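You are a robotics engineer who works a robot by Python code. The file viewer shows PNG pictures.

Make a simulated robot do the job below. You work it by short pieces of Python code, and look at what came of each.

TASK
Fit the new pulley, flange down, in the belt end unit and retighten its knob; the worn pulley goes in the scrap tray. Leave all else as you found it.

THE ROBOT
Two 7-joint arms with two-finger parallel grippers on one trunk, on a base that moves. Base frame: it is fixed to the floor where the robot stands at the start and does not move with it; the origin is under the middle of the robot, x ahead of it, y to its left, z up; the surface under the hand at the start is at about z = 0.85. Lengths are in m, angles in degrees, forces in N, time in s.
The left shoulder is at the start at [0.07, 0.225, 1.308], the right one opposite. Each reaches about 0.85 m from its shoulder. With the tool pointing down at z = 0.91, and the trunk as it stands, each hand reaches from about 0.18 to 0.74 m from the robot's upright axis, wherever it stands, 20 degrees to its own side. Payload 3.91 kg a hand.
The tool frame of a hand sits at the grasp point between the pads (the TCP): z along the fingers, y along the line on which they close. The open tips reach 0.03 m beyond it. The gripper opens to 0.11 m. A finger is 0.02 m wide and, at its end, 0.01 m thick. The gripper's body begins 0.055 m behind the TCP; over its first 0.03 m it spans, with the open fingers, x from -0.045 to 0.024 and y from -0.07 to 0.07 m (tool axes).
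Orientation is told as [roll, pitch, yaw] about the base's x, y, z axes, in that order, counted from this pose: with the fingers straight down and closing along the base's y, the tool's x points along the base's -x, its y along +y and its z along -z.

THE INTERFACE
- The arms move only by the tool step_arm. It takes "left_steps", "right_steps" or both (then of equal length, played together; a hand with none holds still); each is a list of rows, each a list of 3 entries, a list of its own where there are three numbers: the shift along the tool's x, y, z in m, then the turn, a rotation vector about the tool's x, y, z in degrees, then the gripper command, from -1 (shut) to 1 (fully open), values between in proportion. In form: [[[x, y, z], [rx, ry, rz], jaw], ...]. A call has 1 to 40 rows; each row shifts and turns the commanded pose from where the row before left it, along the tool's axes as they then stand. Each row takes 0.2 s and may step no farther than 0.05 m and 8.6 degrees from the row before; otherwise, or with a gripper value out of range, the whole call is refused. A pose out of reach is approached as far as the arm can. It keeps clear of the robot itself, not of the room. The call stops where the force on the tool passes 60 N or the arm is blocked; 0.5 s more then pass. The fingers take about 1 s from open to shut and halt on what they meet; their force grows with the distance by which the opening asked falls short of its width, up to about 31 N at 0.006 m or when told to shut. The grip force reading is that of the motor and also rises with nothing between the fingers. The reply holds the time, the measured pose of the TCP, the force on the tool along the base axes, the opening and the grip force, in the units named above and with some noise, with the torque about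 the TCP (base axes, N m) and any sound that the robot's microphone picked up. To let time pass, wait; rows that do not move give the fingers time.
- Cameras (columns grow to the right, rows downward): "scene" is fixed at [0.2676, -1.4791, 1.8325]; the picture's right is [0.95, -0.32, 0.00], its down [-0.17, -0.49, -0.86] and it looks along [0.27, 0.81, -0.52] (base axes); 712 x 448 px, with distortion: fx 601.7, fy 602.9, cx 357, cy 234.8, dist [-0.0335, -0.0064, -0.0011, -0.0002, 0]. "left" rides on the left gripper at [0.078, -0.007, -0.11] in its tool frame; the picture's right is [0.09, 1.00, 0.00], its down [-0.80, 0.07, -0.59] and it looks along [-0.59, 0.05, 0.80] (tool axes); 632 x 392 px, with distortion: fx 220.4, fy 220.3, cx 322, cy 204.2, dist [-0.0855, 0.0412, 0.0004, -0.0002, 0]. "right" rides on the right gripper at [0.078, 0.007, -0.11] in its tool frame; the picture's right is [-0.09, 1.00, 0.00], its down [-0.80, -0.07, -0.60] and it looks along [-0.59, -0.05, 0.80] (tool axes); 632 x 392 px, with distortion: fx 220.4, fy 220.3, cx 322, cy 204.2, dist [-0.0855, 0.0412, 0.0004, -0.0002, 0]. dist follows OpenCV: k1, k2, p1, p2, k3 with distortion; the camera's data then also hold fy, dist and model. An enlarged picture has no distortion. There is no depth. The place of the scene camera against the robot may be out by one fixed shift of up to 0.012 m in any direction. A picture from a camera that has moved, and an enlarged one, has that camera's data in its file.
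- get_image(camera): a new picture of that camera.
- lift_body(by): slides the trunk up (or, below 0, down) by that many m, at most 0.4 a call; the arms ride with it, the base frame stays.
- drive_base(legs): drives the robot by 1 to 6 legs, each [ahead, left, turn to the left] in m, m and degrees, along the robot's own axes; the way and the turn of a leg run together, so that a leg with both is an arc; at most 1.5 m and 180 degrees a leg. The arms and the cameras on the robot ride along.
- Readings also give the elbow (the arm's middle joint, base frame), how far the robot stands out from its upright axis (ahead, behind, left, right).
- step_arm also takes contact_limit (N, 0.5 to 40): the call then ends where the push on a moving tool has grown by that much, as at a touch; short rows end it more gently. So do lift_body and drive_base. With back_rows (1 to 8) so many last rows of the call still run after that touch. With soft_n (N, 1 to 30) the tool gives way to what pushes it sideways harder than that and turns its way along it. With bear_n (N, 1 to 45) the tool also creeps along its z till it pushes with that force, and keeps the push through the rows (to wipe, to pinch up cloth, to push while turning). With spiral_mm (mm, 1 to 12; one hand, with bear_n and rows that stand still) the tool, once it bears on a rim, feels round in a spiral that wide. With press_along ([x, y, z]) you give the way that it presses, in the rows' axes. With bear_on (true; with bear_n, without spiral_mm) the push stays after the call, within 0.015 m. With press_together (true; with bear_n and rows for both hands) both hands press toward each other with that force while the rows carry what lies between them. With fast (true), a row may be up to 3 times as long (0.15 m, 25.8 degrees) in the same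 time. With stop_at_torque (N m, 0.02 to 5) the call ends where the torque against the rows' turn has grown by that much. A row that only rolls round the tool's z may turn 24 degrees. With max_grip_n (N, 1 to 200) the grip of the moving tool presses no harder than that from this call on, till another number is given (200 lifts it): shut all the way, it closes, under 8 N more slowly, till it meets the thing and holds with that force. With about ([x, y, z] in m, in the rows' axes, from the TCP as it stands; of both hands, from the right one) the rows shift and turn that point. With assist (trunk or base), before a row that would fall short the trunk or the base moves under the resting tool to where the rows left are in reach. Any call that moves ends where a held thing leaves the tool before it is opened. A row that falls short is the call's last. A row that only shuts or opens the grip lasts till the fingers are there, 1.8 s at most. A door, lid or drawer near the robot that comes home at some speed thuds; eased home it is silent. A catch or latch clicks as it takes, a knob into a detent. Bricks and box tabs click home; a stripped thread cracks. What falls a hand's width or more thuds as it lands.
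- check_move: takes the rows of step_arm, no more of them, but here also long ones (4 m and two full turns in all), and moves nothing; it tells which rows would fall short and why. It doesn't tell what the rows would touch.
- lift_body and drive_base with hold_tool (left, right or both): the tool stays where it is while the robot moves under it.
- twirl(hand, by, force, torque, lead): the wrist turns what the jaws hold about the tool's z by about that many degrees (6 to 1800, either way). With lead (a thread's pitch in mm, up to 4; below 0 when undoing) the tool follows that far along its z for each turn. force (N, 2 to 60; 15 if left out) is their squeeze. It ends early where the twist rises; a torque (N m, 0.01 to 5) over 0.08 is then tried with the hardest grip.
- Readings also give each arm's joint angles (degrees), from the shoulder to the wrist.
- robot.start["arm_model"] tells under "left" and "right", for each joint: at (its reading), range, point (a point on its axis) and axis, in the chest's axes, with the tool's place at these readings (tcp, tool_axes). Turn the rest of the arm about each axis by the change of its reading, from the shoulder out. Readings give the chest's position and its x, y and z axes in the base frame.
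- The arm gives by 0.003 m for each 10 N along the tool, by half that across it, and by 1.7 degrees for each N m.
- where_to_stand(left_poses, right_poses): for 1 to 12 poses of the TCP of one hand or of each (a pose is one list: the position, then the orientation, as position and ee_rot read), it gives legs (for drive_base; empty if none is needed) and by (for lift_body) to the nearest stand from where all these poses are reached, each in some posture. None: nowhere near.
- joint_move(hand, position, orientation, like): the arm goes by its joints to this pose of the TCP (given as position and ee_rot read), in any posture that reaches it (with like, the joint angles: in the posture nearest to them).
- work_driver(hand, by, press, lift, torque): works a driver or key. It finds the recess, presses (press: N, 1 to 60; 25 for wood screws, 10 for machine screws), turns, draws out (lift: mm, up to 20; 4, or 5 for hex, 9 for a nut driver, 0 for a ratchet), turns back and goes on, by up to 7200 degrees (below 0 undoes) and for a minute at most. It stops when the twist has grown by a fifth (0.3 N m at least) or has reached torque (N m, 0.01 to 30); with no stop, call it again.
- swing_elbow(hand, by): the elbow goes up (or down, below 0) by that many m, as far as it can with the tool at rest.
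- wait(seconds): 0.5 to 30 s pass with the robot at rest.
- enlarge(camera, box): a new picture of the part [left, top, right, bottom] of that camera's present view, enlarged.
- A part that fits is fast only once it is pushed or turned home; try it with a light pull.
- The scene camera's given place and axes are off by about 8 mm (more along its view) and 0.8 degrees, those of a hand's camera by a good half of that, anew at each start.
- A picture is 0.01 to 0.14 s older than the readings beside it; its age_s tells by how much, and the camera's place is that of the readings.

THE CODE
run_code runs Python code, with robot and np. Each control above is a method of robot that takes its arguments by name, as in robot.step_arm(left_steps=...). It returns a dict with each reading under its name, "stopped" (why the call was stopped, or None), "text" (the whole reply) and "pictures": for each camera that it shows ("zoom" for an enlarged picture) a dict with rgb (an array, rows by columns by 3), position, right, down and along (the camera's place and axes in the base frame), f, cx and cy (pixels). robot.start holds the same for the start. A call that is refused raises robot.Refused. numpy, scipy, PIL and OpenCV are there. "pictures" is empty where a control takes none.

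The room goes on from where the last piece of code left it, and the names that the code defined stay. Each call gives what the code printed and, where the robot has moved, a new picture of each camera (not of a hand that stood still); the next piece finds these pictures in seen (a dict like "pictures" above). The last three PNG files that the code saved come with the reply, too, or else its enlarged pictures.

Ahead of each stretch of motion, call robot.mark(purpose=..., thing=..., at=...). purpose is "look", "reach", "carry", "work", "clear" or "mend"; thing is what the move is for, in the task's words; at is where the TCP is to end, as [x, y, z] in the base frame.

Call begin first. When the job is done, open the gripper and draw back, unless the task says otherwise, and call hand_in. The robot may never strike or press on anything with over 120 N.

Request:
begin()

```text
The code runs in /workdir/runs/start0.
time_s: 0.0
left_position: [0.5186, 0.115, 1.188]
left_ee_rot: [0.0, 0.0, 0.1]
left_contact_force: [0.4, 0.2, 0.1]
left_torque: [-0.02, -0.01, 0.03]
left_grip_width: 0.1104
left_grasp_force: 0.0
left_joint angles: [124.0, 23.1, -112.5, 87.4, -83.7, 31.1, 149.9]
left_elbow: [0.3083, 0.3242, 1.4601]
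right_position: [0.4924, -0.3701, 1.1875]
right_ee_rot: [0.1, 0.1, 0.0]
right_contact_force: [0.2, 0.4, -0.5]
right_torque: [0.02, -0.03, -0.02]
right_grip_width: 0.11
right_grasp_force: 0.0
right_joint angles: [-29.1, 137.0, 25.3, 95.3, -71.7, 38.2, 124.2]
right_elbow: [0.1948, -0.423, 1.4964]
trunk travel left (down, up): [-0.803, 0.137]
robot x, y, heading: [0.0006, 0.0005, -0.2]
stands out: [0.57, 0.265, 0.4, 0.504]
chest position: [0.0058, -0.0017, 1.3074]
chest axes: [[1.0, 0.0, -0.0043], [0.0, 1.0, 0.001], [0.0043, -0.001, 1.0]]
at 0 s; pictures: scene, right, left
```

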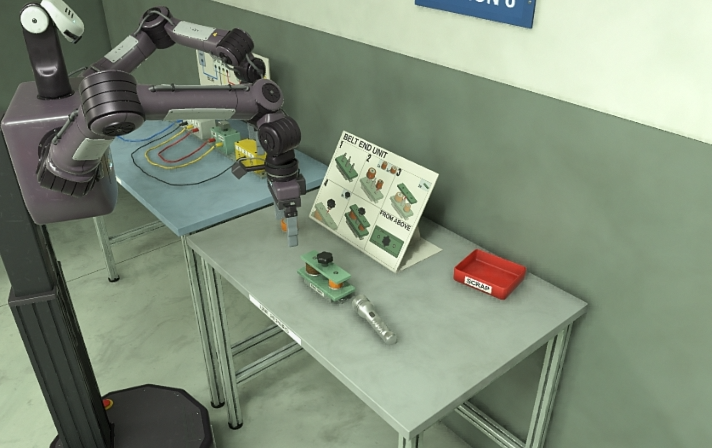

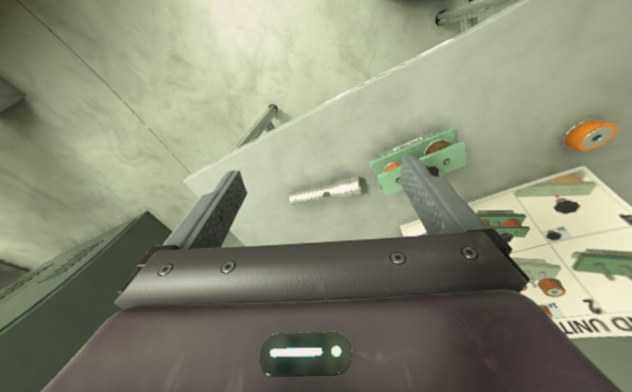

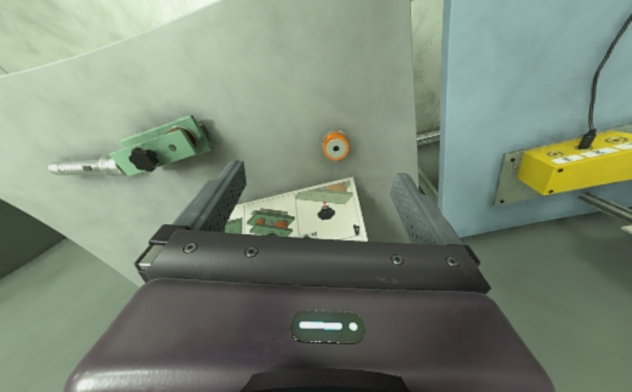

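```python
from PIL import Image
import cv2
def save(p,name):
    Image.fromarray(np.asarray(p['rgb']).astype(np.uint8)).save(name)
def zoom(cam,box,name):
    r=robot.enlarge(camera=cam,box=box)
    p=r['pictures']['zoom']; save(p,name); return p
z1=zoom('scene',[300,120,450,280],'card.png')
z2=zoom('scene',[280,235,380,315],'unit.png')
print({k:(v if k!='rgb' else v.shape) for k,v in z2.items()})
print(robot.start.keys())
print({k:(v if k!='rgb' else v.shape) for k,v in robot.start['pictures']['left'].items()})
print(robot.start['arm_model'])
```

```text
{'position': array([ 0.2676, -1.4791,  1.8325]), 'right': array([ 0.9473, -0.3202,  0.    ]), 'down': array([-0.1655, -0.4896, -0.8561]), 'along': array([ 0.2742,  0.811 , -0.5168]), 'f': 3378.5, 'cx': 507.7, 'cy': -1.1, 'age_s': 0.032, 'rgb': (449, 712, 3)}
dict_keys(['stopped', 'text', 'time_s', 'left_position', 'left_ee_rot', 'left_contact_force', 'left_torque', 'left_grip_width', 'left_grasp_force', 'left_joint angles', 'left_elbow', 'right_position', 'right_ee_rot', 'right_contact_force', 'right_torque', 'right_grip_width', 'right_grasp_force', 'right_joint angles', 'right_elbow', 'trunk travel left (down, up)', 'robot x, y, heading', 'stands out', 'chest position', 'chest axes', 'pictures', 'arm_model'])
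{'position': array([0.4415, 0.1076, 1.2984]), 'right': array([-0.0884,  0.9961, -0.    ]), 'down': array([0.8026, 0.0713, 0.5921]), 'along': array([ 0.5899,  0.0524, -0.8058]), 'f': 220.4, 'cx': 322.0, 'cy': 204.2, 'fy': 220.3, 'dist': array([-0.0855,  0.0412,  0.0004, -0.0002,  0.    ]), 'model': 'radial', 'age_s': 0.04, 'rgb': (392, 632, 3)}
{'left': {'at': [124.02, 23.06, -112.49, 87.44, -83.74, 31.11, 149.9], 'range': [[-66.0, 170.0], [-23.0, 147.0], [-147.0, 147.0], [2.0, 144.0], [-84.0, 84.0], [-115.0, 115.0], [-172.0, 172.0]], 'point': [[0.0644, 0.1563, 0.0003], [0.0644, 0.2263, 0.0003], [0.1328, 0.2616, 0.0468], [0.3028, 0.3269, 0.1533], [0.4737, 0.0985, 0.1386], [0.5077, 0.1178, 0.0746], [0.5081, 0.1178, 0.0196]], 'axis': [[0.0, -1.0, 0.001], [-0.563, 0.0008, 0.8265], [-0.7604, -0.3922, -0.5176], [0.3963, 0.3511, -0.8483], [-0.7367, -0.4298, -0.5221], [-0.5014, 0.8652, -0.0047], [-0.0078, 0.0009, 1.0]], 'slides': [False, False, False, False, False, False, False], 'tcp': [0.5092, 0.1177, -0.1154], 'tool_axes': [[-1.0, 0.0001, -0.0078], [0.0001, 1.0, -0.0009], [0.0078, -0.0009, -1.0]]}, 'right': {'at': [-29.13, 137.04, 25.31, 95.27, -71.72, 38.2, 124.23], 'range': [[-66.0, 170.0], [-23.0, 147.0], [-147.0, 147.0], [2.0, 144.0], [-84.0, 84.0], [-115.0, 115.0], [-172.0, 172.0]], 'point': [[0.0644, -0.1537, 0.0006], [0.0644, -0.2237, 0.0007], [0.0962, -0.285, 0.0584], [0.1891, -0.4217, 0.1895], [0.4531, -0.3282, 0.1335], [0.4797, -0.3665, 0.0748], [0.4801, -0.3666, 0.0198]], 'axis': [[0.0, -1.0, 0.001], [-0.8756, 0.0005, 0.483], [0.3535, -0.6809, 0.6415], [-0.0767, 0.6623, 0.7453], [0.4375, -0.6493, 0.6221], [0.8267, 0.5627, 0.0059], [0.0075, -0.0006, -1.0]], 'slides': [False, False, False, False, False, False, False], 'tcp': [0.4811, -0.3667, -0.1152], 'tool_axes': [[-1.0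, -0.0002, -0.0075], [-0.0002, 1.0, -0.0006], [0.0075, -0.0006, -1.0]]}}
at 0 s; pictures: card.png, unit.png
```

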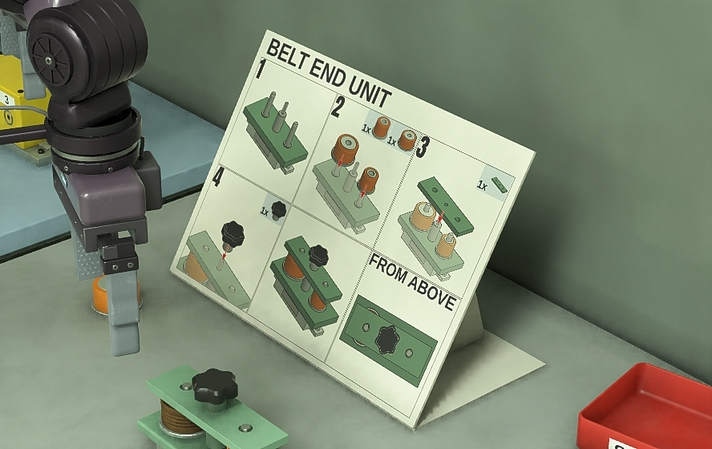

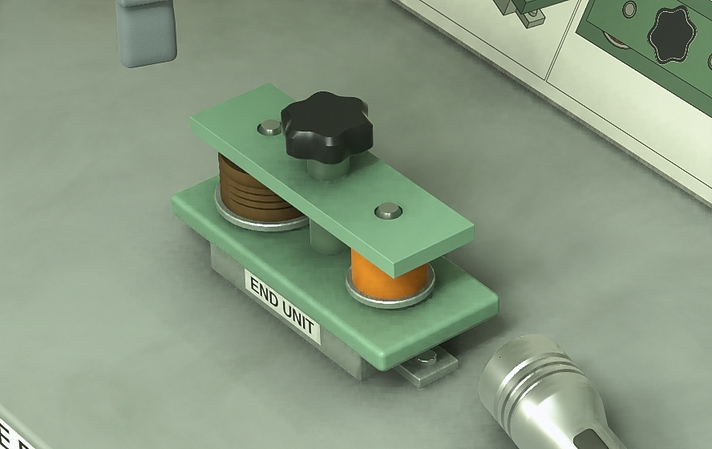

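```python
z3=zoom('scene',[325,135,440,215],'card1.png')
z4=zoom('scene',[305,185,420,270],'card2.png')
z5=zoom('left',[300,120,375,170],'newp.png')
```

```text
at 0 s; pictures: card1.png, card2.png, newp.png
```

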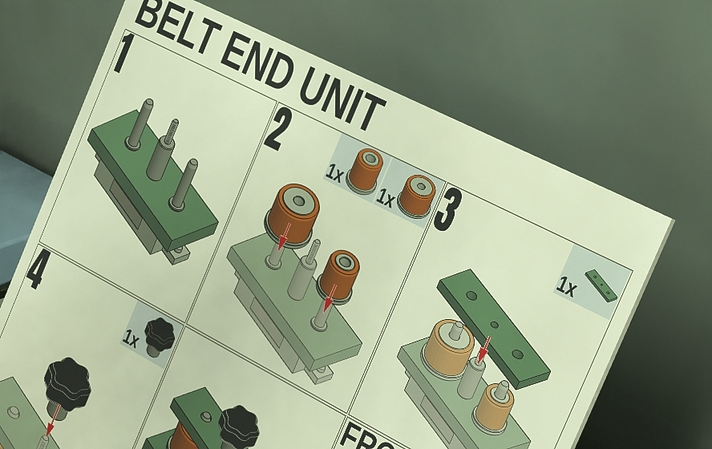

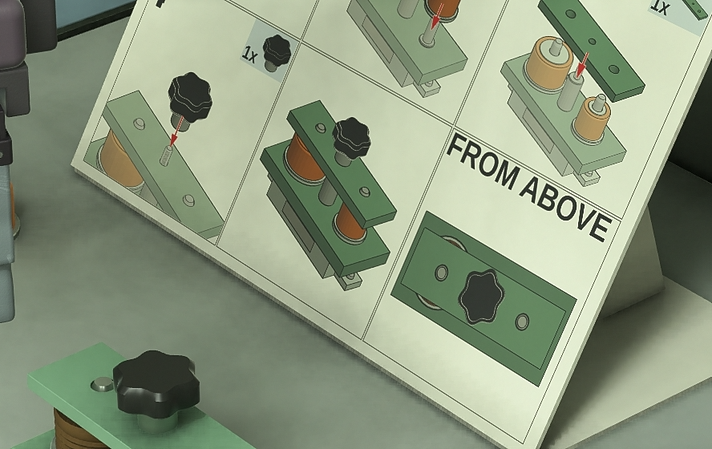

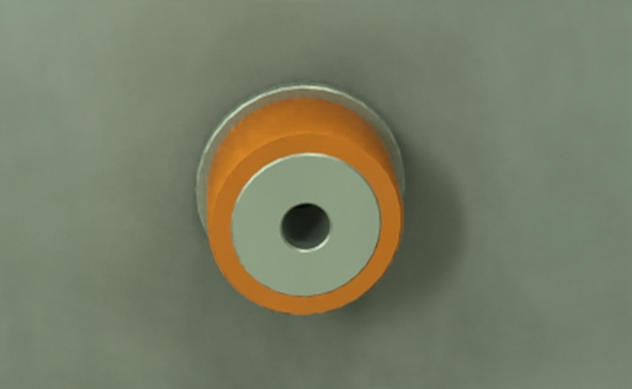

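```python
z6=zoom('left',[95,100,225,185],'unitL.png')
z7=zoom('right',[355,115,485,205],'unitR.png')
z8=zoom('right',[550,110,630,165],'newR.png')
```

```text
at 0 s; pictures: unitL.png, unitR.png, newR.png
```

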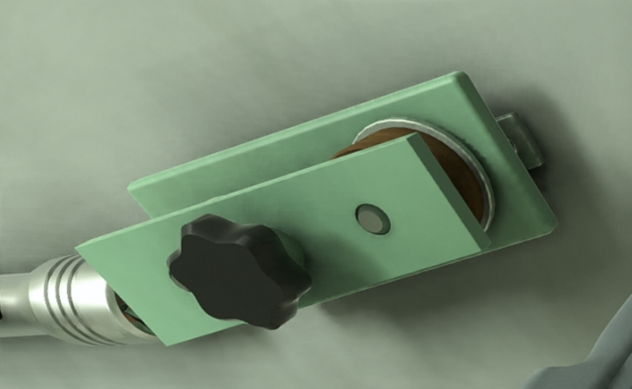

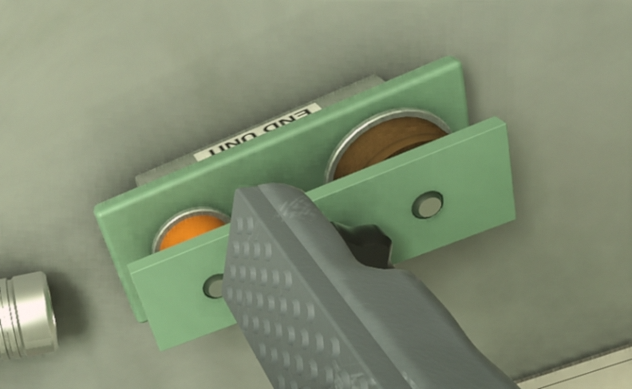

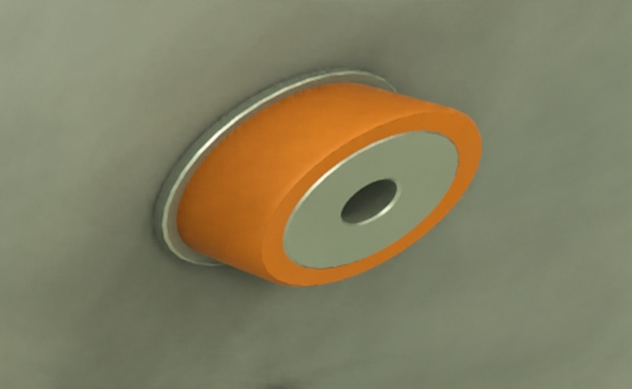

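```python
np.set_printoptions(precision=4,suppress=True)
def ray(p,uv):
    u,v=uv
    if 'dist' in p and p['dist'] is not None:
        K=np.array([[p['f'],0,p['cx']],[0,p.get('fy',p['f']),p['cy']],[0,0,1.]])
        x,y=cv2.undistortPoints(np.array([[[u,v]]],float),K,np.array(p['dist'],float))[0,0]
    else:
        x=(u-p['cx'])/p['f'];y=(v-p['cy'])/p['f']
    d=np.array(p['along'])+x*np.array(p['right'])+y*np.array(p['down'])
    return np.array(p['position'],float),d/np.linalg.norm(d)
def tri(*obs):
    A=np.zeros((3,3));b=np.zeros(3);R=[ray(p,uv) for p,uv in obs]
    for o,d in R:
        M=np.eye(3)-np.outer(d,d);A+=M;b+=M@o
    X=np.linalg.solve(A,b)
    return X,[float(np.linalg.norm(np.cross(X-o,d)).round(4)) for o,d in R]
def onz(p,uv,z):
    o,d=ray(p,uv);return o+d*(z-o[2])/d[2]
def proj(p,X):
    q=np.array(X)-p['position'];z=q@p['along'];x=q@p['right']/z;y=q@p['down']/z
    if 'dist' in p:
        k1,k2,p1,p2,k3=p['dist'];r2=x*x+y*y;s=1+k1*r2+k2*r2*r2
        x,y=x*s+2*p1*x*y+p2*(r2+2*x*x),y*s+p1*(r2+2*y*y)+2*p2*x*y
    return np.array([p['cx']+p['f']*x,p['cy']+p.get('fy',p['f'])*y])
pts={'pinW':[(270,126),(371,219),(429,206)],
'A':[(191,117),(408,140),(506,124)],'B':[(272,83),(481,250),(516,217)],
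'C':[(474,225),(166,346),(161,350)],'D':[(393,265),(76,247),(131,272)]}
for k,v in pts.items():
    print(k,tri((z2,v[0]),(z6,v[1]),(z7,v[2])),tri((z6,v[1]),(z7,v[2])))
print('knob',tri((z2,(327,114)),(z6,(233,279))))
print('new',tri((z5,(306,227)),(z8,(369,202))))
print('base corners',tri((z2,(173,198)),(z6,(455,73)),(z7,(460,62))),tri((z2,(383,357)),(z6,(129,188)),(z7,(97,213))))
z9=zoom('scene',[430,225,550,315],'tray.png')
z10=zoom('scene',[170,190,420,400],'tab.png')
z11=zoom('scene',[260,200,320,250],'newS.png')
```

```text
pinW (array([ 0.6034, -0.1455,  0.9346]), [0.0063, 0.0037, 0.0035]) (array([ 0.6077, -0.1461,  0.9325]), [0.0003, 0.0003])
A (array([ 0.5702, -0.1224,  0.9326]), [0.0068, 0.0045, 0.0029]) (array([ 0.5743, -0.1229,  0.931 ]), [0.001, 0.001])
B (array([ 0.6137, -0.106 ,  0.9334]), [0.005, 0.0032, 0.0024]) (array([ 0.6171, -0.1063,  0.9321]), [0.0006, 0.0006])
C (array([ 0.6708, -0.2538,  0.9327]), [0.0054, 0.0037, 0.0033]) (array([ 0.6758, -0.2553,  0.9298]), [0.0004, 0.0004])
D (array([ 0.627 , -0.2707,  0.9315]), [0.006, 0.0042, 0.0032]) (array([ 0.6319, -0.2723,  0.9285]), [0.0007, 0.0007])
knob (array([ 0.6188, -0.1837,  0.9627]), [0.0038, 0.0038])
new (array([0.6034, 0.15  , 0.8923]), [0.0001, 0.0001])
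base corners (array([ 0.5581, -0.1231,  0.8881]), [0.0063, 0.0035, 0.003]) (array([ 0.6188, -0.2789,  0.8871]), [0.006, 0.0046, 0.0026])
at 0 s; pictures: tray.png, tab.png, newS.png
```

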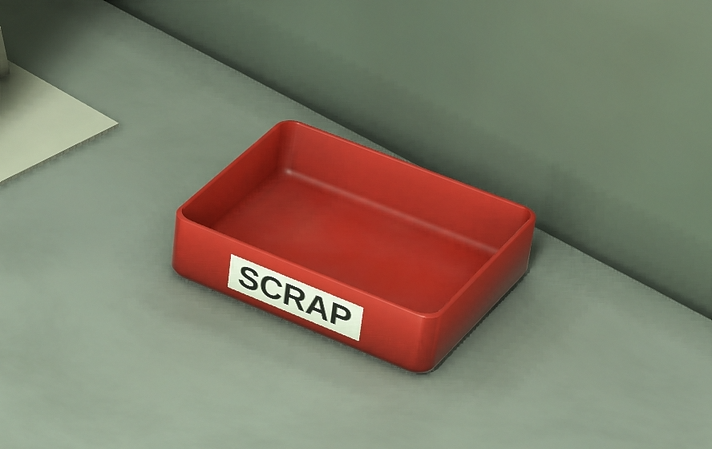

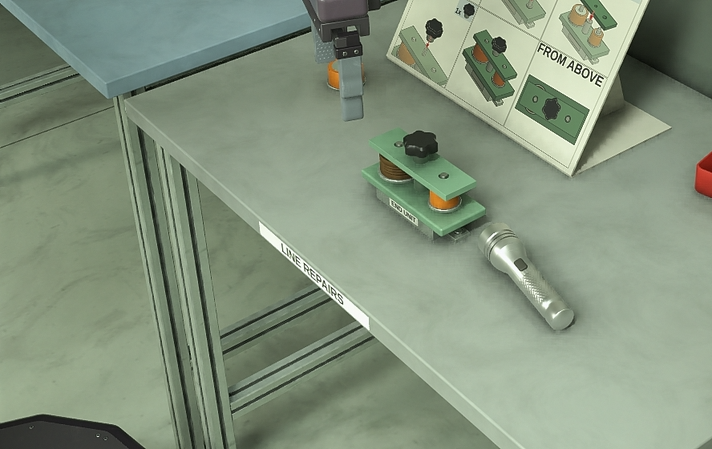

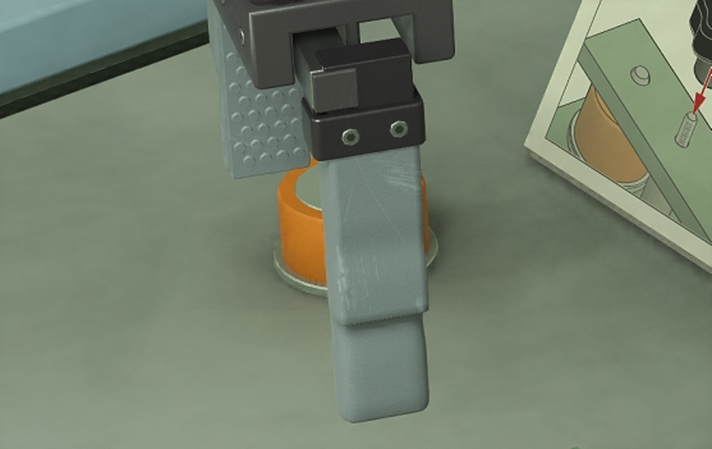

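```python
S=robot.start['pictures']['scene'];L0=robot.start['pictures']['left'];R0=robot.start['pictures']['right']
for zt in (0.855,):
    print('tray bottom',[onz(z9,u,zt) for u in [(173,272),(428,377),(531,272)]])
    print('tray rim',[onz(z9,u,zt+.035) for u in [(174,213),(432,320),(540,210),(285,118)]])
    print('card',[onz(z1,u,zt) for u in [(170,273),(413,430),(546,364)]])
    print('table',[onz(S,u,zt) for u in [(188,237),(411,433),(589,303)]])
    print('torch',[onz(z10,u,zt+.02) for u in [(490,232),(562,318)]])
print(tri((z1,(170,271)),(L0,(353,178)),(R0,(586,167))))
print(tri((z1,(413,428)),(R0,(401,225))))
print(tri((S,(411,433)),(R0,(185,181))))
# new pulley dims
for z in (0.8923,):
    print([onz(z5,u,z) for u in [(208,222),(402,222),(305,131),(305,315),(281,227),(331,227)]])
print('flange',tri((z5,(305,86)),(z8,(250,103))))
for z in (0.855,0.86,0.865): print([onz(z5,u,z) for u in [(196,190),(405,180),(302,84)]])
print('card top', [ray(z1,u) for u in [(268,30),(535,152)]])
zz=zoom('scene',[400,0,560,60],'sign.png')
```

```text
tray bottom [array([ 0.9648, -0.2621,  0.855 ]), array([ 1.0504, -0.3931,  0.855 ]), array([ 1.1555, -0.3265,  0.855 ])]
tray rim [array([ 0.9659, -0.2545,  0.89  ]), array([ 1.0501, -0.3891,  0.89  ]), array([ 1.1612, -0.3174,  0.89  ]), array([ 1.0722, -0.1861,  0.89  ])]
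card [array([0.6715, 0.2116, 0.855 ]), array([ 0.822 , -0.1804,  0.855 ]), array([ 1.0037, -0.1107,  0.855 ])]
table [array([0.2804, 0.2114, 0.855 ]), array([ 0.6404, -0.7209,  0.855 ]), array([ 1.2586, -0.4752,  0.855 ])]
torch [array([ 0.6726, -0.285 ,  0.875 ]), array([ 0.6983, -0.4612,  0.875 ])]
(array([0.6736, 0.1967, 0.871 ]), [0.0072, 0.0025, 0.0047])
(array([ 0.8196, -0.1876,  0.8641]), [0.0013, 0.0013])
(array([ 0.6446, -0.7146,  0.8476]), [0.0014, 0.0014])
[array([0.6043, 0.1251, 0.8923]), array([0.5999, 0.1741, 0.8923]), array([0.579 , 0.1466, 0.8923]), array([0.6275, 0.1528, 0.8923]), array([0.604 , 0.1437, 0.8923]), array([0.6029, 0.1563, 0.8923])]
flange (array([0.5852, 0.1492, 0.848 ]), [0.0032, 0.0032])
[array([0.6104, 0.1225, 0.855 ]), array([0.6026, 0.1791, 0.855 ]), array([0.5792, 0.1478, 0.855 ])]
[array([0.6085, 0.1224, 0.86  ]), array([0.6008, 0.1783, 0.86  ]), array([0.5777, 0.1474, 0.86  ])]
[array([0.6066, 0.1222, 0.865 ]), array([0.5989, 0.1775, 0.865 ]), array([0.5761, 0.1469, 0.865 ])]
card top [(array([ 0.2676, -1.4791,  1.8325]), array([ 0.2778,  0.8893, -0.3633])), (array([ 0.2676, -1.4791,  1.8325]), array([ 0.4139,  0.8053, -0.4245]))]
at 0 s; pictures: sign.png
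```

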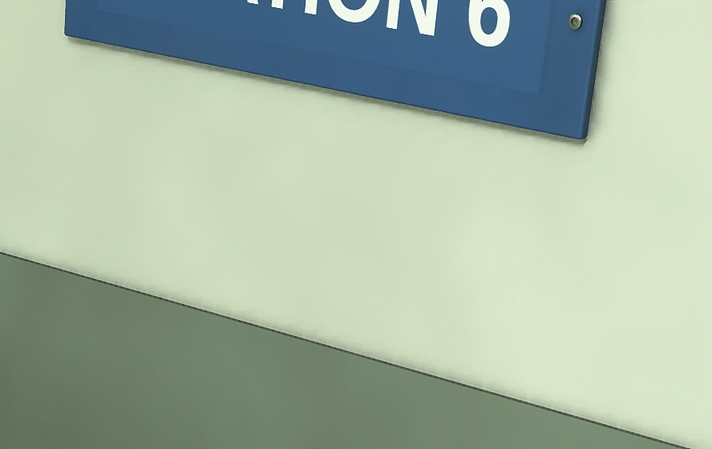

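```python
th=np.radians(21.1);N=np.array([np.cos(th),np.sin(th),0]);V=np.array([-np.sin(th),np.cos(th),0])
def T(u,v,z): return u*N+v*V+np.array([0,0,z])
def UV(p): p=np.array(p);return np.array([p@N,p@V,p[2]])
for u,vv in [((268,30),-0.05),((535,152),-0.467)]:
    o,d=ray(z1,u);t=(vv-o@V)/(d@V);print('cardtop',UV(o+t*d))
print('tray rim',[UV(onz(z9,u,.89)) for u in [(174,213),(432,320),(540,210),(285,118)]])
print('torch',[UV(onz(z10,u,.875)) for u in [(490,232),(562,318)]])
print('base rim',[onz(S,u,z) for z in (0.2,0.3) for u in [(213,440),(200,405),(175,390),(140,384)]])
zz=zoom('scene',[0,200,420,448],'under.png')
zz=zoom('scene',[0,0,320,260],'rob.png')
Rp=[list(T(.515,-.355,.93))+[0,0,21.1],list(T(.617,-.077,.90))+[0,0,21.1],list(T(.87,-.63,.90))+[0,0,21.1]]
Lp=[list(T(.515,-.401,.97))+[0,0,21.1]]
r=robot.where_to_stand(left_poses=Lp,right_poses=Rp);print(r['text'])
r=robot.where_to_stand(left_poses=Lp+[Rp[1]],right_poses=[Rp[0],Rp[2]]);print(r['text'])
```

```text
cardtop [ 0.8496 -0.05    1.1224]
cardtop [ 0.8501 -0.467   1.1211]
tray rim [array([ 0.8095, -0.5852,  0.89  ]), array([ 0.8396, -0.7411,  0.89  ]), array([ 0.9691, -0.7142,  0.89  ]), array([ 0.9333, -0.5596,  0.89  ])]
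torch [array([ 0.5249, -0.508 ,  0.875 ]), array([ 0.4854, -0.6817,  0.875 ])]
base rim [array([ 0.2459, -0.028 ,  0.2   ]), array([0.2217, 0.1447, 0.2   ]), array([0.1418, 0.2482, 0.2   ]), array([0.0192, 0.3206, 0.2   ]), array([ 0.2473, -0.1169,  0.3   ]), array([0.2245, 0.0452, 0.3   ]), array([0.1495, 0.1424, 0.3   ]), array([0.0344, 0.2103, 0.3   ])]
legs: [[0.375, -0.15, 0.0], [0.0, 0.0, 30.0]]
by: 0.1
legs: [[0.45, -0.15, 0.0], [0.0, 0.0, 30.0]]
by: 0.1
at 0 s; pictures: scene, under.png, rob.png
```

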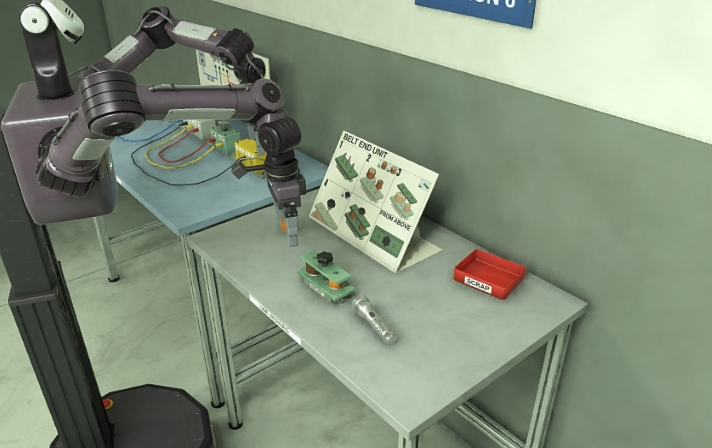

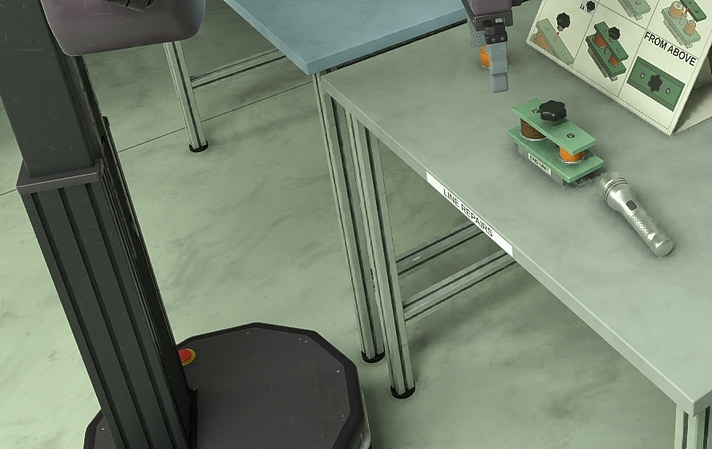

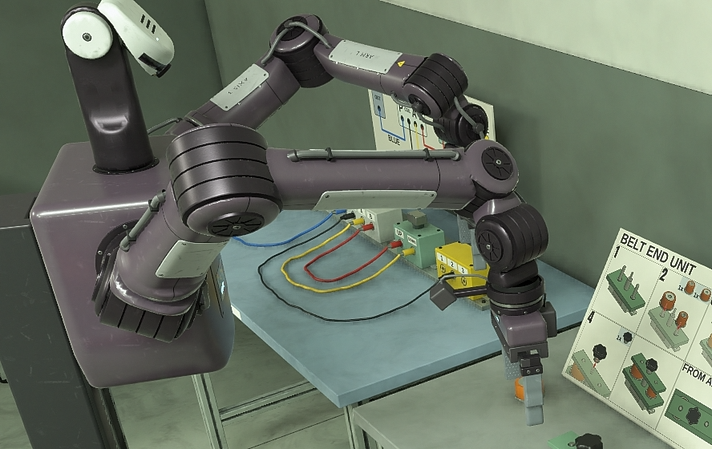

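```python
from scipy.spatial.transform import Rotation as Rot, Slerp
from scipy.optimize import least_squares
RD=np.diag([-1.,1,-1])
def Rm(rpy): return Rot.from_euler('xyz',rpy,degrees=True).as_matrix()@RD
def rpy(R): return Rot.from_matrix(R@RD).as_euler('xyz',degrees=True)
def rows_from(poses,jaws):
    rows=[]
    for (p0,Ra),(p1,Rb),j in zip(poses[:-1],poses[1:],jaws):
        rows.append([list(map(float,Ra.T@(p1-p0))),list(map(float,Rot.from_matrix(Ra.T@Rb).as_rotvec(degrees=True))),float(j)])
    return rows
zu=zoom('scene',[0,200,420,448],'under.png')
print('legs',UV(onz(zu,(402,393),0)),UV(onz(zu,(372,357),0)))
st=robot.start
def emu(hand,stand,wps):
    c=T(stand[0],stand[1],0);Rb=Rot.from_euler('z',stand[2],degrees=True).as_matrix()
    poses=[(np.array(st[hand+'_position']),Rm(st[hand+'_ee_rot']))]
    for p,y in wps: poses.append((Rb.T@(T(*p)-c),Rb.T@Rm([0,0,y])))
    r=robot.check_move(**{hand+'_steps':rows_from(poses,[1]*len(wps))})
    return r['text']
for stand in [(.192,-.341,31),(.15,-.33,36),(.16,-.36,31)]:
    print(stand)
    print(emu('right',stand,[((.515,-.401,1.03),111),((.515,-.401,.945),111),((.515,-.401,1.0),111),((.42,-.42,.885),111),((.515,-.355,1.0),90),((.515,-.355,.93),90),((.515,-.355,1.02),90),((.86,-.645,1.0),35),((.86,-.645,.90),35),((.86,-.645,1.0),35),((.6,-.5,1.05),60),((.617,-.077,1.0),80),((.617,-.077,.895),80),((.515,-.355,1.0),80)]))
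    print(emu('left',stand,[((.515,-.401,1.05),-20),((.515,-.401,.97),-20),((.515,-.401,.97),-80),((.515,-.401,.97),30),((.515,-.401,1.05),-20),((.42,-.02,1.05),-20)]))
```

```text
legs [0.3794 0.0571 0.    ] [0.3794 0.1996 0.    ]
(0.192, -0.341, 31)
right hand would fall short: row 2, 3, 4, 5, 6, 7, 8, 9, 10, 12, 13, 14 (row 2: joint 1, 2 at its end (1 is at the shoulder); short by 0.075 m and 0.0 degrees; another posture of the arm reaches the last pose; with assist the robot looks for a place from which the rows are in reach)
left hand would fall short: row 4, 5, 6 (row 4: joint 5, 7 at its end (1 is at the shoulder); short by 0.002 m and 18.0 degrees; the last pose is in reach with the trunk moved by 0.05 m; with assist the robot looks for a place from which the rows are in reach)
(0.15, -0.33, 36)
right hand would fall short: row 4, 5, 6, 7, 8, 9, 10, 12, 13, 14 (row 4: joint 1, 2 at its end (1 is at the shoulder); short by 0.084 m and 0.0 degrees; another posture of the arm reaches the last pose; with assist the robot looks for a place from which the rows are in reach)
left hand would fall short: row 4 (row 4: joint 5, 7 at its end (1 is at the shoulder); short by 0.002 m and 6.0 degrees; another posture of the arm reaches the last pose; with assist the robot looks for a place from which the rows are in reach)
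(0.16, -0.36, 31)
right hand would fall short: row 1, 2, 3, 4, 5, 6, 7, 8, 9, 10, 11, 12, 13, 14 (row 1: joint 1, 2 at its end (1 is at the shoulder); short by 0.012 m and 3.0 degrees; another posture of the arm reaches the last pose; with assist the robot looks for a place from which the rows are in reach)
left hand would fall short: row 4, 5 (row 4: joint 5, 7 at its end (1 is at the shoulder); short by 0.002 m and 11.0 degrees; another posture of the arm reaches the last pose; with assist the robot looks for a place from which the rows are in reach)
at 0 s; pictures: scene, under.png
```

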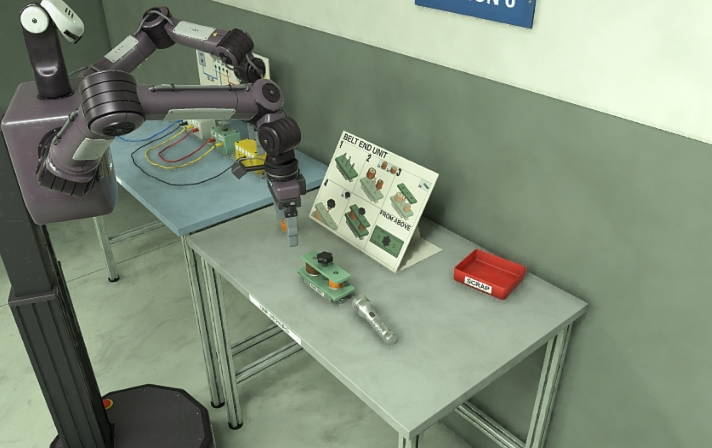

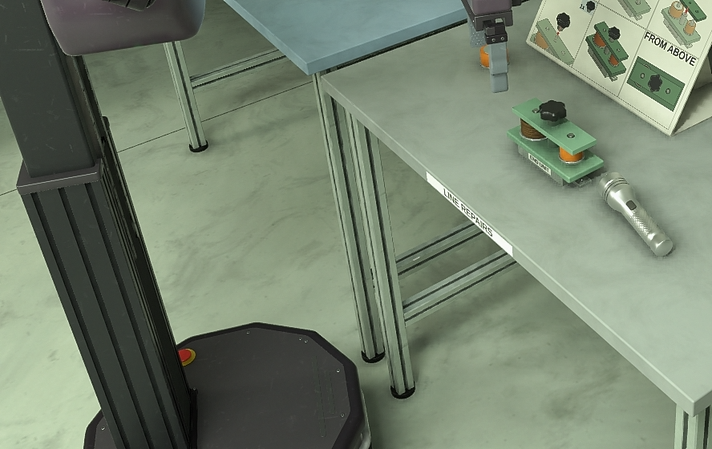

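```python
AM=robot.start['arm_model']
def rod(a,t):
    K=np.array([[0,-a[2],a[1]],[a[2],0,-a[0]],[-a[1],a[0],0]]);return np.eye(3)+np.sin(t)*K+(1-np.cos(t))*K@K
MD={h:dict(at=np.array(m['at']),lo=np.array(m['range'])[:,0],hi=np.array(m['range'])[:,1],P=np.array(m['point']),A=np.array(m['axis'])/np.linalg.norm(m['axis'],axis=1)[:,None],tcp=np.array(m['tcp']),R=Rot.from_matrix(np.array(m['tool_axes']).T).as_matrix()) for h,m in AM.items()}
def fk(h,q):
    m=MD[h];R=np.eye(3);t=np.zeros(3);Ps=[];As=[]
    for i in range(7):
        Ps.append(R@m['P'][i]+t);As.append(R@m['A'][i])
        Ri=rod(m['A'][i],np.radians(q[i]-m['at'][i]));t=t+R@(m['P'][i]-Ri@m['P'][i]);R=R@Ri
    return R@m['tcp']+t,R@m['R'],np.array(Ps),np.array(As)
def marg(h,q): m=MD[h];return np.minimum(q-m['lo'],m['hi']-q)
def ik(h,p,R,q0,it=80,gain=.3):
    m=MD[h];q=np.array(q0,float);mid=(m['lo']+m['hi'])/2;hw=(m['hi']-m['lo'])/2
    for k in range(it):
        pc,Rc,Ps,As=fk(h,q)
        e=np.r_[p-pc,.3*Rot.from_matrix(R@Rc.T).as_rotvec()]
        J=np.vstack([np.cross(As,pc-Ps).T,.3*As.T])
        Jp=J.T@np.linalg.inv(J@J.T+1e-4*np.eye(6))
        g=-((q-mid)/hw)**5*(gain if k<it-6 else 0)
        dq=np.degrees(Jp@e+(np.eye(7)-Jp@J)@g)
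        s=np.abs(dq).max()
        if s>15:dq*=15/s
        q=np.clip(q+dq,m['lo'],m['hi'])
    return q,np.linalg.norm(e)
def tochest(stand,p,y,lift=0):
    c=T(stand[0],stand[1],0);Rb=Rot.from_euler('z',stand[2],degrees=True).as_matrix()
    return Rb.T@(T(*p)-c)-np.array([.0058,-.0017,1.3074+lift]),Rb.T@Rm([0,0,y])
rng=np.random.default_rng(0)
def sols(h,p,R,n=14):
    out=[]
    for i in range(n):
        q,e=ik(h,p,R,rng.uniform(MD[h]['lo'],MD[h]['hi']))
        if e<1e-3 and not any(np.abs(q-o).max()<20 for o in out): out.append(q)
    return sorted(out,key=lambda q:-marg(h,q).min())
import time;t0=time.time()
stand=(.17,-.34,31)
for h,p,y in [('right',(.515,-.401,.945),111),('right',(.515,-.401,.945),-69),('right',(.42,-.42,.885),111),('right',(.515,-.355,.93),90),('right',(.86,-.645,.90),35),('right',(.617,-.077,.895),80),('left',(.515,-.401,.97),-20),('left',(.515,-.401,.97),-69),('left',(.617,-.077,.895),0)]:
    print(h,p,y)
    for q in sols(h,*tochest(stand,p,y)): print('   ',q.round(0),marg(h,q).min().round(0),fk(h,q)[2][3].round(2))
print(time.time()-t0)
```

```text
right (0.515, -0.401, 0.945) 111
    [  92.   36. -114.  124.  -70.  -11.   96.] 14.0 [ 0.32 -0.39  0.  ]
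    [  -8.   17.  -33.  128.   25. -114.  -68.] 1.0 [ 0.04 -0.3  -0.29]
right (0.515, -0.401, 0.945) -69
    [  87.   38. -109.  124.  -74.  -13.  -85.] 10.0 [ 0.31 -0.39 -0.02]
    [  -8.   17.  -33.  128.   26. -114.  112.] 1.0 [ 0.04 -0.3  -0.29]
right (0.42, -0.42, 0.885) 111
    [  73.   37. -114.  130.  -71.  -32.  101.] 13.0 [ 0.3  -0.39 -0.08]
right (0.515, -0.355, 0.93) 90
    [  89.   26. -113.  117.  -69.  -11.  120.] 15.0 [ 0.34 -0.34 -0.01]
    [  -5.   11.  -37.  121.   17. -111.  -38.] 4.0 [ 0.06 -0.27 -0.3 ]
right (0.86, -0.645, 0.9) 35
    [ 50.  20.  11.  32. -42. -83.  15.] 30.0 [ 0.29 -0.33 -0.16]
    [ 44.  14.  14.  43.  -7. -89. -17.] 26.0 [ 0.28 -0.3  -0.19]
    [  80.   20. -140.   19.  -55.   45.  103.] 7.0 [ 0.34 -0.32 -0.06]
right (0.617, -0.077, 0.895) 80
left (0.515, -0.401, 0.97) -20
    [  94.  -11. -107.   92.  -72.    3.  142.] 12.0 [0.36 0.15 0.01]
left (0.515, -0.401, 0.97) -69
    [  97.  -12. -110.   93.  -68.    6.   95.] 11.0 [0.35 0.15 0.03]
left (0.617, -0.077, 0.895) 0
    [  80.   37. -104.   88.  -70.   -7.  109.] 14.0 [ 0.31  0.39 -0.05]
    [   9.    2.  -11.   96.   15. -105.  -35.] 10.0 [ 0.13  0.23 -0.29]
1.723867654800415
at 0 s; pictures: none, as the robot has not moved
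```

```python
qR=np.array([92,36,-114,124,-70,-11,96.]);qL=np.array([94,0,-107,92,-72,3,110.])
def ev(stand,lift,tasks):
    out=[]
    for h,p,y in tasks:
        q,e=ik(h,*tochest(stand,p,y,lift),qR if h=='right' else qL,it=50)
        out.append(round(marg(h,q).min()) if e<1e-3 else -round(e*1000))
    return out
tasks=[('right',(.515,-.401,.945),111),('right',(.515,-.401,1.05),111),('right',(.515,-.355,.93),100),('right',(.865,-.645,.90),35),('right',(.617,-.077,.895),95),('left',(.515,-.401,.97),-50),('left',(.515,-.401,.945),-69),('left',(.515,-.355,.93),-50),('left',(.617,-.077,.895),-10)]
for stand in [(.2,-.3,21),(.2,-.3,31),(.23,-.3,31),(.2,-.35,21),(.2,-.4,21),(.18,-.42,21),(.17,-.42,26),(.16,-.42,31),(.18,-.40,31),(.18,-.45,31)]:
    for lift in (-.05,0,.05): print(stand,lift,ev(stand,lift,tasks))
stand=(.18,-.42,28)
q1,e=ik('right',*tochest(stand,(.515,-.401,1.08),80),qR);print(q1,e)
q0=MD['right']['at']
for s in np.linspace(0,1,11):
    p,R,Ps,_=fk('right',q0+(q1-q0)*s);print(p.round(3),rpy(R).round(0),Ps[3].round(2))
```

```text
(0.2, -0.3, 21) -0.05 [14, 8, 17, -22, -121, 15, 15, 17, 11]
(0.2, -0.3, 21) 0 [15, 10, 16, -75, -145, 15, 14, 15, 14]
(0.2, -0.3, 21) 0.05 [15, 13, 15, -160, -116, 13, 14, 14, 17]
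(0.2, -0.3, 31) -0.05 [6, -3, 12, 10, 4, 5, 4, 13, 13]
(0.2, -0.3, 31) 0 [12, 1, 14, 16, 3, 5, 4, 13, 15]
(0.2, -0.3, 31) 0.05 [13, 5, 14, 12, 1, 5, 5, 12, 16]
(0.23, -0.3, 31) -0.05 [1, -49, 7, 10, 5, 5, 4, 12, 13]
(0.23, -0.3, 31) 0 [7, -32, 14, 13, 4, 4, 4, 12, 14]
(0.23, -0.3, 31) 0.05 [13, 0, 14, 17, 3, 4, 5, 12, 16]
(0.2, -0.35, 21) -0.05 [17, 13, 18, 4, -234, 18, 18, 17, 11]
(0.2, -0.35, 21) 0 [17, 15, 16, -35, -223, 16, 17, 16, 14]
(0.2, -0.35, 21) 0.05 [16, 17, 15, -124, -257, 15, 15, 15, 18]
(0.2, -0.4, 21) -0.05 [18, 19, 17, 8, -323, 18, 18, 16, 10]
(0.2, -0.4, 21) 0 [17, 19, 16, -16, -350, 17, 17, 16, 15]
(0.2, -0.4, 21) 0.05 [16, 19, 15, -111, -281, 16, 16, 15, 19]
(0.18, -0.42, 21) -0.05 [18, 19, 17, -77, -364, 17, 18, 16, 10]
(0.18, -0.42, 21) 0 [17, 19, 15, -132, -384, 17, 17, 15, 15]
(0.18, -0.42, 21) 0.05 [16, 19, 14, -199, -381, 16, 16, 15, 19]
(0.17, -0.42, 26) -0.05 [18, 18, 17, -17, -315, 18, 18, 17, 11]
(0.17, -0.42, 26) 0 [17, 18, 16, -76, -310, 17, 17, 16, 15]
(0.17, -0.42, 26) 0.05 [16, 18, 15, -163, -321, 16, 16, 16, 18]
(0.16, -0.42, 31) -0.05 [17, 17, 17, 7, -243, 18, 19, 17, 12]
(0.16, -0.42, 31) 0 [16, 17, 16, -16, -282, 17, 17, 16, 15]
(0.16, -0.42, 31) 0.05 [16, 17, 15, -104, -275, 16, 16, 16, 17]
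(0.18, -0.4, 31) -0.05 [17, 15, 17, 10, -233, 18, 19, 18, 12]
(0.18, -0.4, 31) 0 [16, 17, 16, 19, -260, 17, 17, 16, 15]
(0.18, -0.4, 31) 0.05 [16, 17, 15, 3, -266, 15, 16, 15, 17]
(0.18, -0.45, 31) -0.05 [18, 18, 17, 10, -281, 18, 19, 17, 12]
(0.18, -0.45, 31) 0 [17, 18, 15, 19, -316, 17, 18, 16, 15]
(0.18, -0.45, 31) 0.05 [16, 18, 15, 3, -300, 16, 16, 16, 18]
[ 117.318    17.1198 -107.7831  122.7573  -67.9375   17.1845  142.8642] 3.488563644489653e-16
[ 0.481 -0.367 -0.115] [-0. -0.  0.] [ 0.19 -0.42  0.19]
[ 0.446 -0.432 -0.117] [  7.  -4. -12.] [ 0.13 -0.47  0.17]
[ 0.419 -0.449 -0.148] [ 16.  -3. -20.] [ 0.08 -0.5   0.12]
[ 0.412 -0.417 -0.189] [ 27.  -1. -23.] [ 0.07 -0.52  0.06]
[ 0.423 -0.344 -0.216] [ 36.   2. -19.] [ 0.09 -0.52 -0.  ]
[ 0.434 -0.247 -0.22 ] [44.  2. -9.] [ 0.13 -0.51 -0.05]
[ 0.428 -0.145 -0.206] [46. -0.  3.] [ 0.19 -0.49 -0.06]
[ 0.401 -0.059 -0.191] [43. -4. 17.] [ 0.25 -0.45 -0.05]
[ 0.361 -0.004 -0.189] [33. -6. 31.] [ 0.3  -0.41 -0.  ]
[ 0.331  0.009 -0.206] [18. -5. 44.] [ 0.33 -0.35  0.06]
[ 0.329 -0.02  -0.227] [-0.  0. 52.] [ 0.33 -0.29  0.13]
at 0 s; pictures: none, as the robot has not moved
```

```python
r=robot.enlarge(camera='left',box=[120,140,170,178]);print(r.keys());print(r['text'])
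kL=r['pictures']['zoom'];save(kL,'a.png')
kS=zoom('scene',[295,243,360,290],'b.png')
def rect(p,c,z,half=0.04,res=0.0002,name=None,grid=0.01,ax=(N,V)):
    # top view on plane z; picture up = +u, picture left = +v
    n=int(round(2*half/res));ii,jj=np.mgrid[0:n,0:n]
    X=np.array([c[0],c[1],z])+((half-ii*res)[...,None]*ax[0])+((half-jj*res)[...,None]*ax[1])
    uv=proj(p,X.reshape(-1,3)).reshape(2,n,n).astype(np.float32)
    im=cv2.remap(np.asarray(p['rgb']).astype(np.uint8),uv[0],uv[1],cv2.INTER_LINEAR)
    if grid:
        for k in range(-int(half/grid),int(half/grid)+1):
            for l in range(-int(half/grid),int(half/grid)+1):
                cv2.drawMarker(im,(int(round((half+k*grid)/res)),int(round((half+l*grid)/res))),(255,0,0) if k==l==0 else (255,255,0),cv2.MARKER_CROSS,9 if k==l==0 else 3,1)
    if name: Image.fromarray(im).save(name)
    return im
Image.fromarray(np.hstack([rect(kL,(.625,-.189),.96),rect(kS,(.62,-.18),.96)])).save('c.png')
```

```text
dict_keys(['stopped', 'text', '9.72 times; it has an f, cx and cy of its own', 'pictures'])
9.72 times; it has an f, cx and cy of its own
at 0 s; pictures: a.png, b.png, c.png
```

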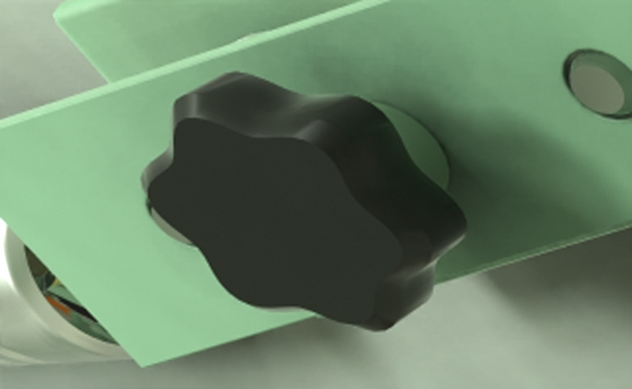

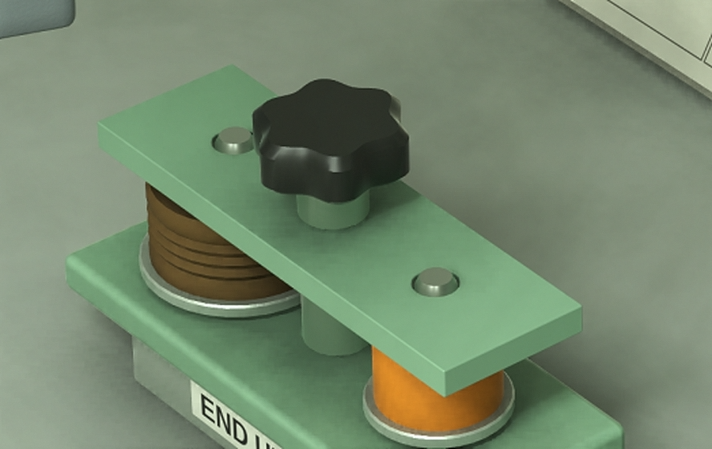

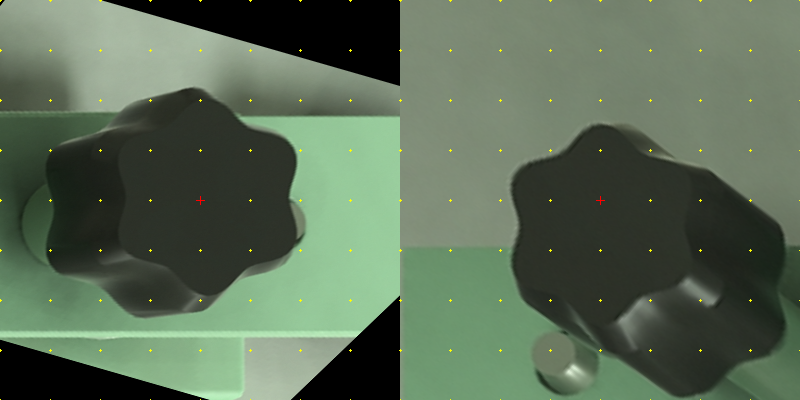

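```python
cur=dict(robot.start)
def upd(r,show=True):
    for k,v in r.items():
        if k!='pictures': cur[k]=v
    if show: print(r['text'])
    return r
c=T(.19,-.43,0);Rb=Rot.from_euler('z',31,degrees=True).as_matrix()
robot.mark(purpose='reach',thing='knob of the belt end unit',at=list(map(float,c+Rb@np.array(cur['right_position']))))
r=upd(robot.drive_base(legs=[[0.235,-0.414,31.0]]))
print(UV(cur['robot x, y, heading']))
```

```text
time_s: 3.4
left_position: [0.7172, 0.0353, 1.1873]
left_ee_rot: [0.1, 0.2, 31.1]
left_contact_force: [0.0, 0.4, 0.4]
left_torque: [0.0, -0.04, 0.03]
left_grip_width: 0.1104
left_grasp_force: 0.1
left_joint angles: [124.0, 22.9, -112.6, 87.3, -83.8, 31.2, 149.8]
left_elbow: [0.4278, 0.1051, 1.4563]
right_position: [0.9439, -0.3947, 1.1846]
right_ee_rot: [0.2, 0.3, 31.2]
right_contact_force: [0.4, 0.5, 0.7]
right_torque: [-0.05, 0.0, -0.01]
right_grip_width: 0.11
right_grasp_force: 0.1
right_joint angles: [-29.3, 137.1, 25.3, 95.1, -71.7, 38.3, 124.1]
right_elbow: [0.7178, -0.5936, 1.4958]
trunk travel left (down, up): [-0.803, 0.137]
robot x, y, heading: [0.3329, -0.3289, 31.0]
stands out: [0.572, 0.265, 0.399, 0.504]
chest position: [0.3378, -0.3305, 1.3072]
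chest axes: [[0.8559, 0.5172, -0.005], [-0.5171, 0.8559, 0.0017], [0.0051, 0.0011, 1.0]]
[ 0.1922 -0.4267 31.    ]
at 3 s; pictures: scene, right, left
```

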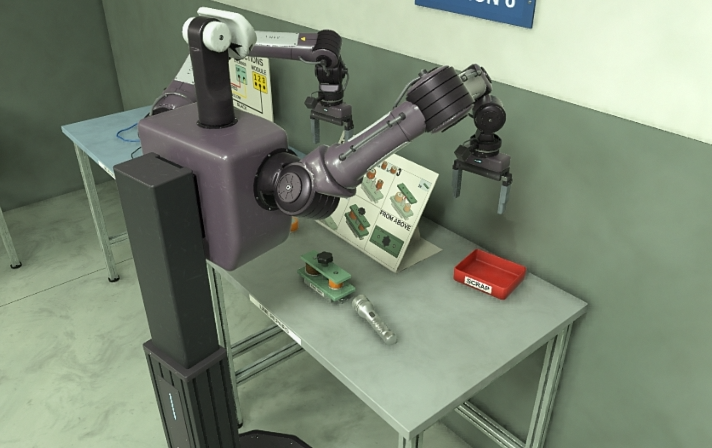

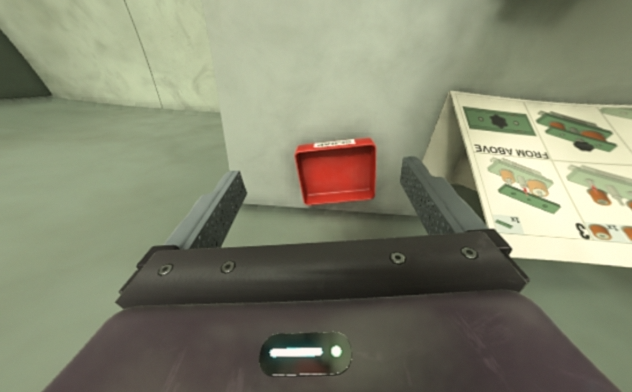

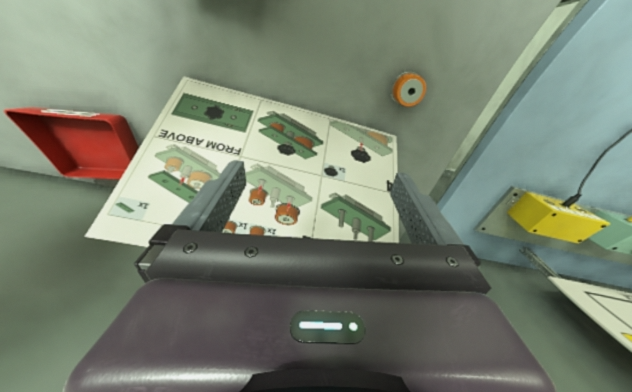

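```python
def pose(h): return np.array(cur[h+'_position'],float),Rm(cur[h+'_ee_rot'])
def zoom(cam,box,name=None):
    p=robot.enlarge(camera=cam,box=[int(b) for b in box])['pictures']['zoom']
    if name: save(p,name)
    p['cam']=cam
    return p
for p in (z5,z6,kL,L0): p['cam']='left'
for p in (z7,z8,R0): p['cam']='right'
for p in (z1,z2,z3,z4,z9,z10,kS,S): p['cam']='scene'
L1=dict(seen['left'],cam='left');R1=dict(seen['right'],cam='right')
nL1=zoom('left',[372,65,447,115],'a.png')
tR1=zoom('right',[280,130,400,212],'b.png')
cL1=zoom('left',[130,70,410,245]);Image.fromarray(cL1['rgb'][::-1,::-1].astype(np.uint8)).save('c.png')
```

```text
at 3 s; pictures: a.png, b.png, c.png
```

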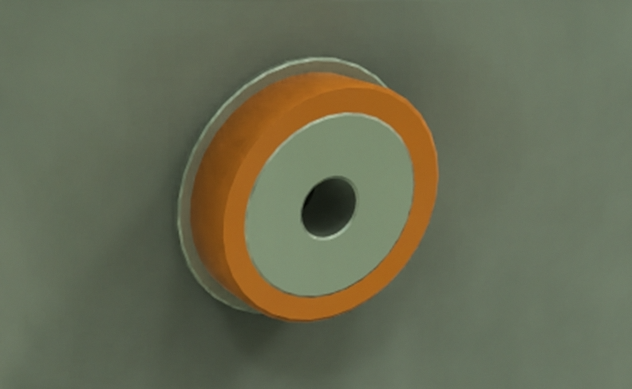

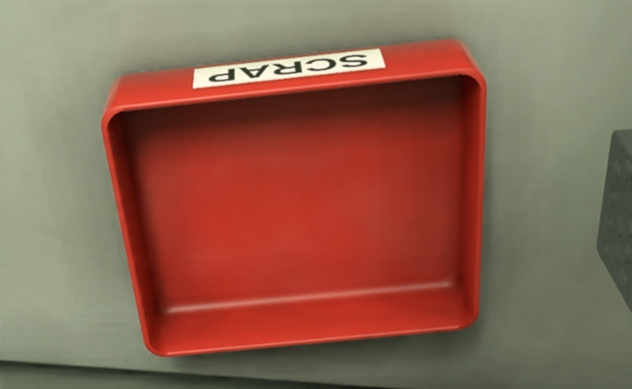

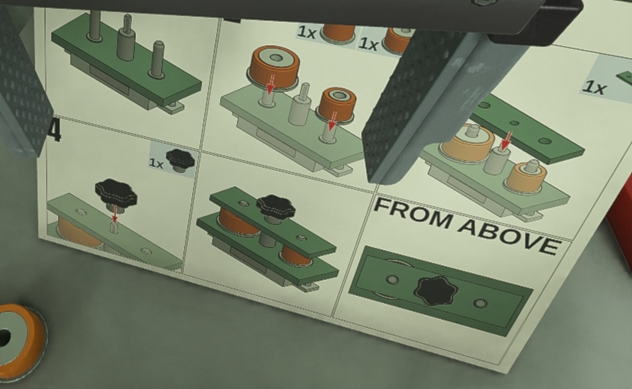

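```python
print('new',tri((z5,(306,227)),(z8,(369,202)),(nL1,(329,208))))
for a,b in [((174,213),(484,73)),((432,320),(101,112)),((540,210),(150,357)),((285,118),(478,330))]:
    X,e=tri((z9,a),(tR1,b));print(UV(X),e)
def chest(p,R):
    C=Rot.from_matrix(np.array(cur['chest axes']).T).as_matrix()
    return C.T@(np.array(p)-np.array(cur['chest position'])),C.T@R
print(chest(*pose('right'))[0],fk('right',np.array(cur['right_joint angles']))[0])
tgt=[0.626,-0.189,1.06]
q,e=ik('right',*chest(tgt,Rm([0,0,86])),qR);print(q,e,marg('right',q))
assert e<1e-3
robot.mark(purpose='reach',thing='knob of the belt end unit',at=tgt)
r=upd(robot.joint_move(hand='right',position=tgt,orientation=[0,0,86],like=list(map(float,q))))
```

```text
new (array([0.6079, 0.1522, 0.8868]), [0.0026, 0.0041, 0.0049])
[ 0.8027 -0.5951  0.8977] [0.0033, 0.0033]
[ 0.832  -0.7489  0.8989] [0.0026, 0.0026]
[ 0.9533 -0.7247  0.9029] [0.001, 0.001]
[ 0.9259 -0.5692  0.8982] [0.0033, 0.0033]
[ 0.4862 -0.3686 -0.1196] [ 0.4814 -0.3669 -0.1158]
[ 114.8358   18.012  -108.9102  124.9005  -67.7685   13.2542  140.6901] 1.6827810533849804e-16 [ 55.1642  41.012   38.0898  19.0995  16.2315 101.7458  31.3099]
time_s: 9.6
left_position: [0.7154, 0.0363, 1.1868]
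left_ee_rot: [0.1, 0.1, 31.1]
left_contact_force: [0.3, -0.3, -0.5]
left_torque: [0.04, 0.02, 0.01]
left_grip_width: 0.1104
left_grasp_force: 0.1
left_joint angles: [124.0, 23.0, -112.5, 87.3, -83.8, 31.2, 149.8]
left_elbow: [0.4278, 0.1051, 1.4563]
right_position: [0.6253, -0.1888, 1.0598]
right_ee_rot: [0.1, 0.0, 86.0]
right_contact_force: [0.8, 0.2, -0.1]
right_torque: [0.0, 0.01, 0.01]
right_grip_width: 0.11
right_grasp_force: 0.0
right_joint angles: [114.7, 18.3, -108.2, 125.8, -68.3, 13.0, 141.4]
right_elbow: [0.7782, -0.4182, 1.4236]
trunk travel left (down, up): [-0.803, 0.137]
robot x, y, heading: [0.3329, -0.329, 31.0]
stands out: [0.57, 0.265, 0.402, 0.371]
chest position: [0.3346, -0.3284, 1.3074]
chest axes: [[0.8558, 0.5173, -0.0042], [-0.5173, 0.8558, -0.0003], [0.0034, 0.0025, 1.0]]
at 10 s; pictures: scene, right
```

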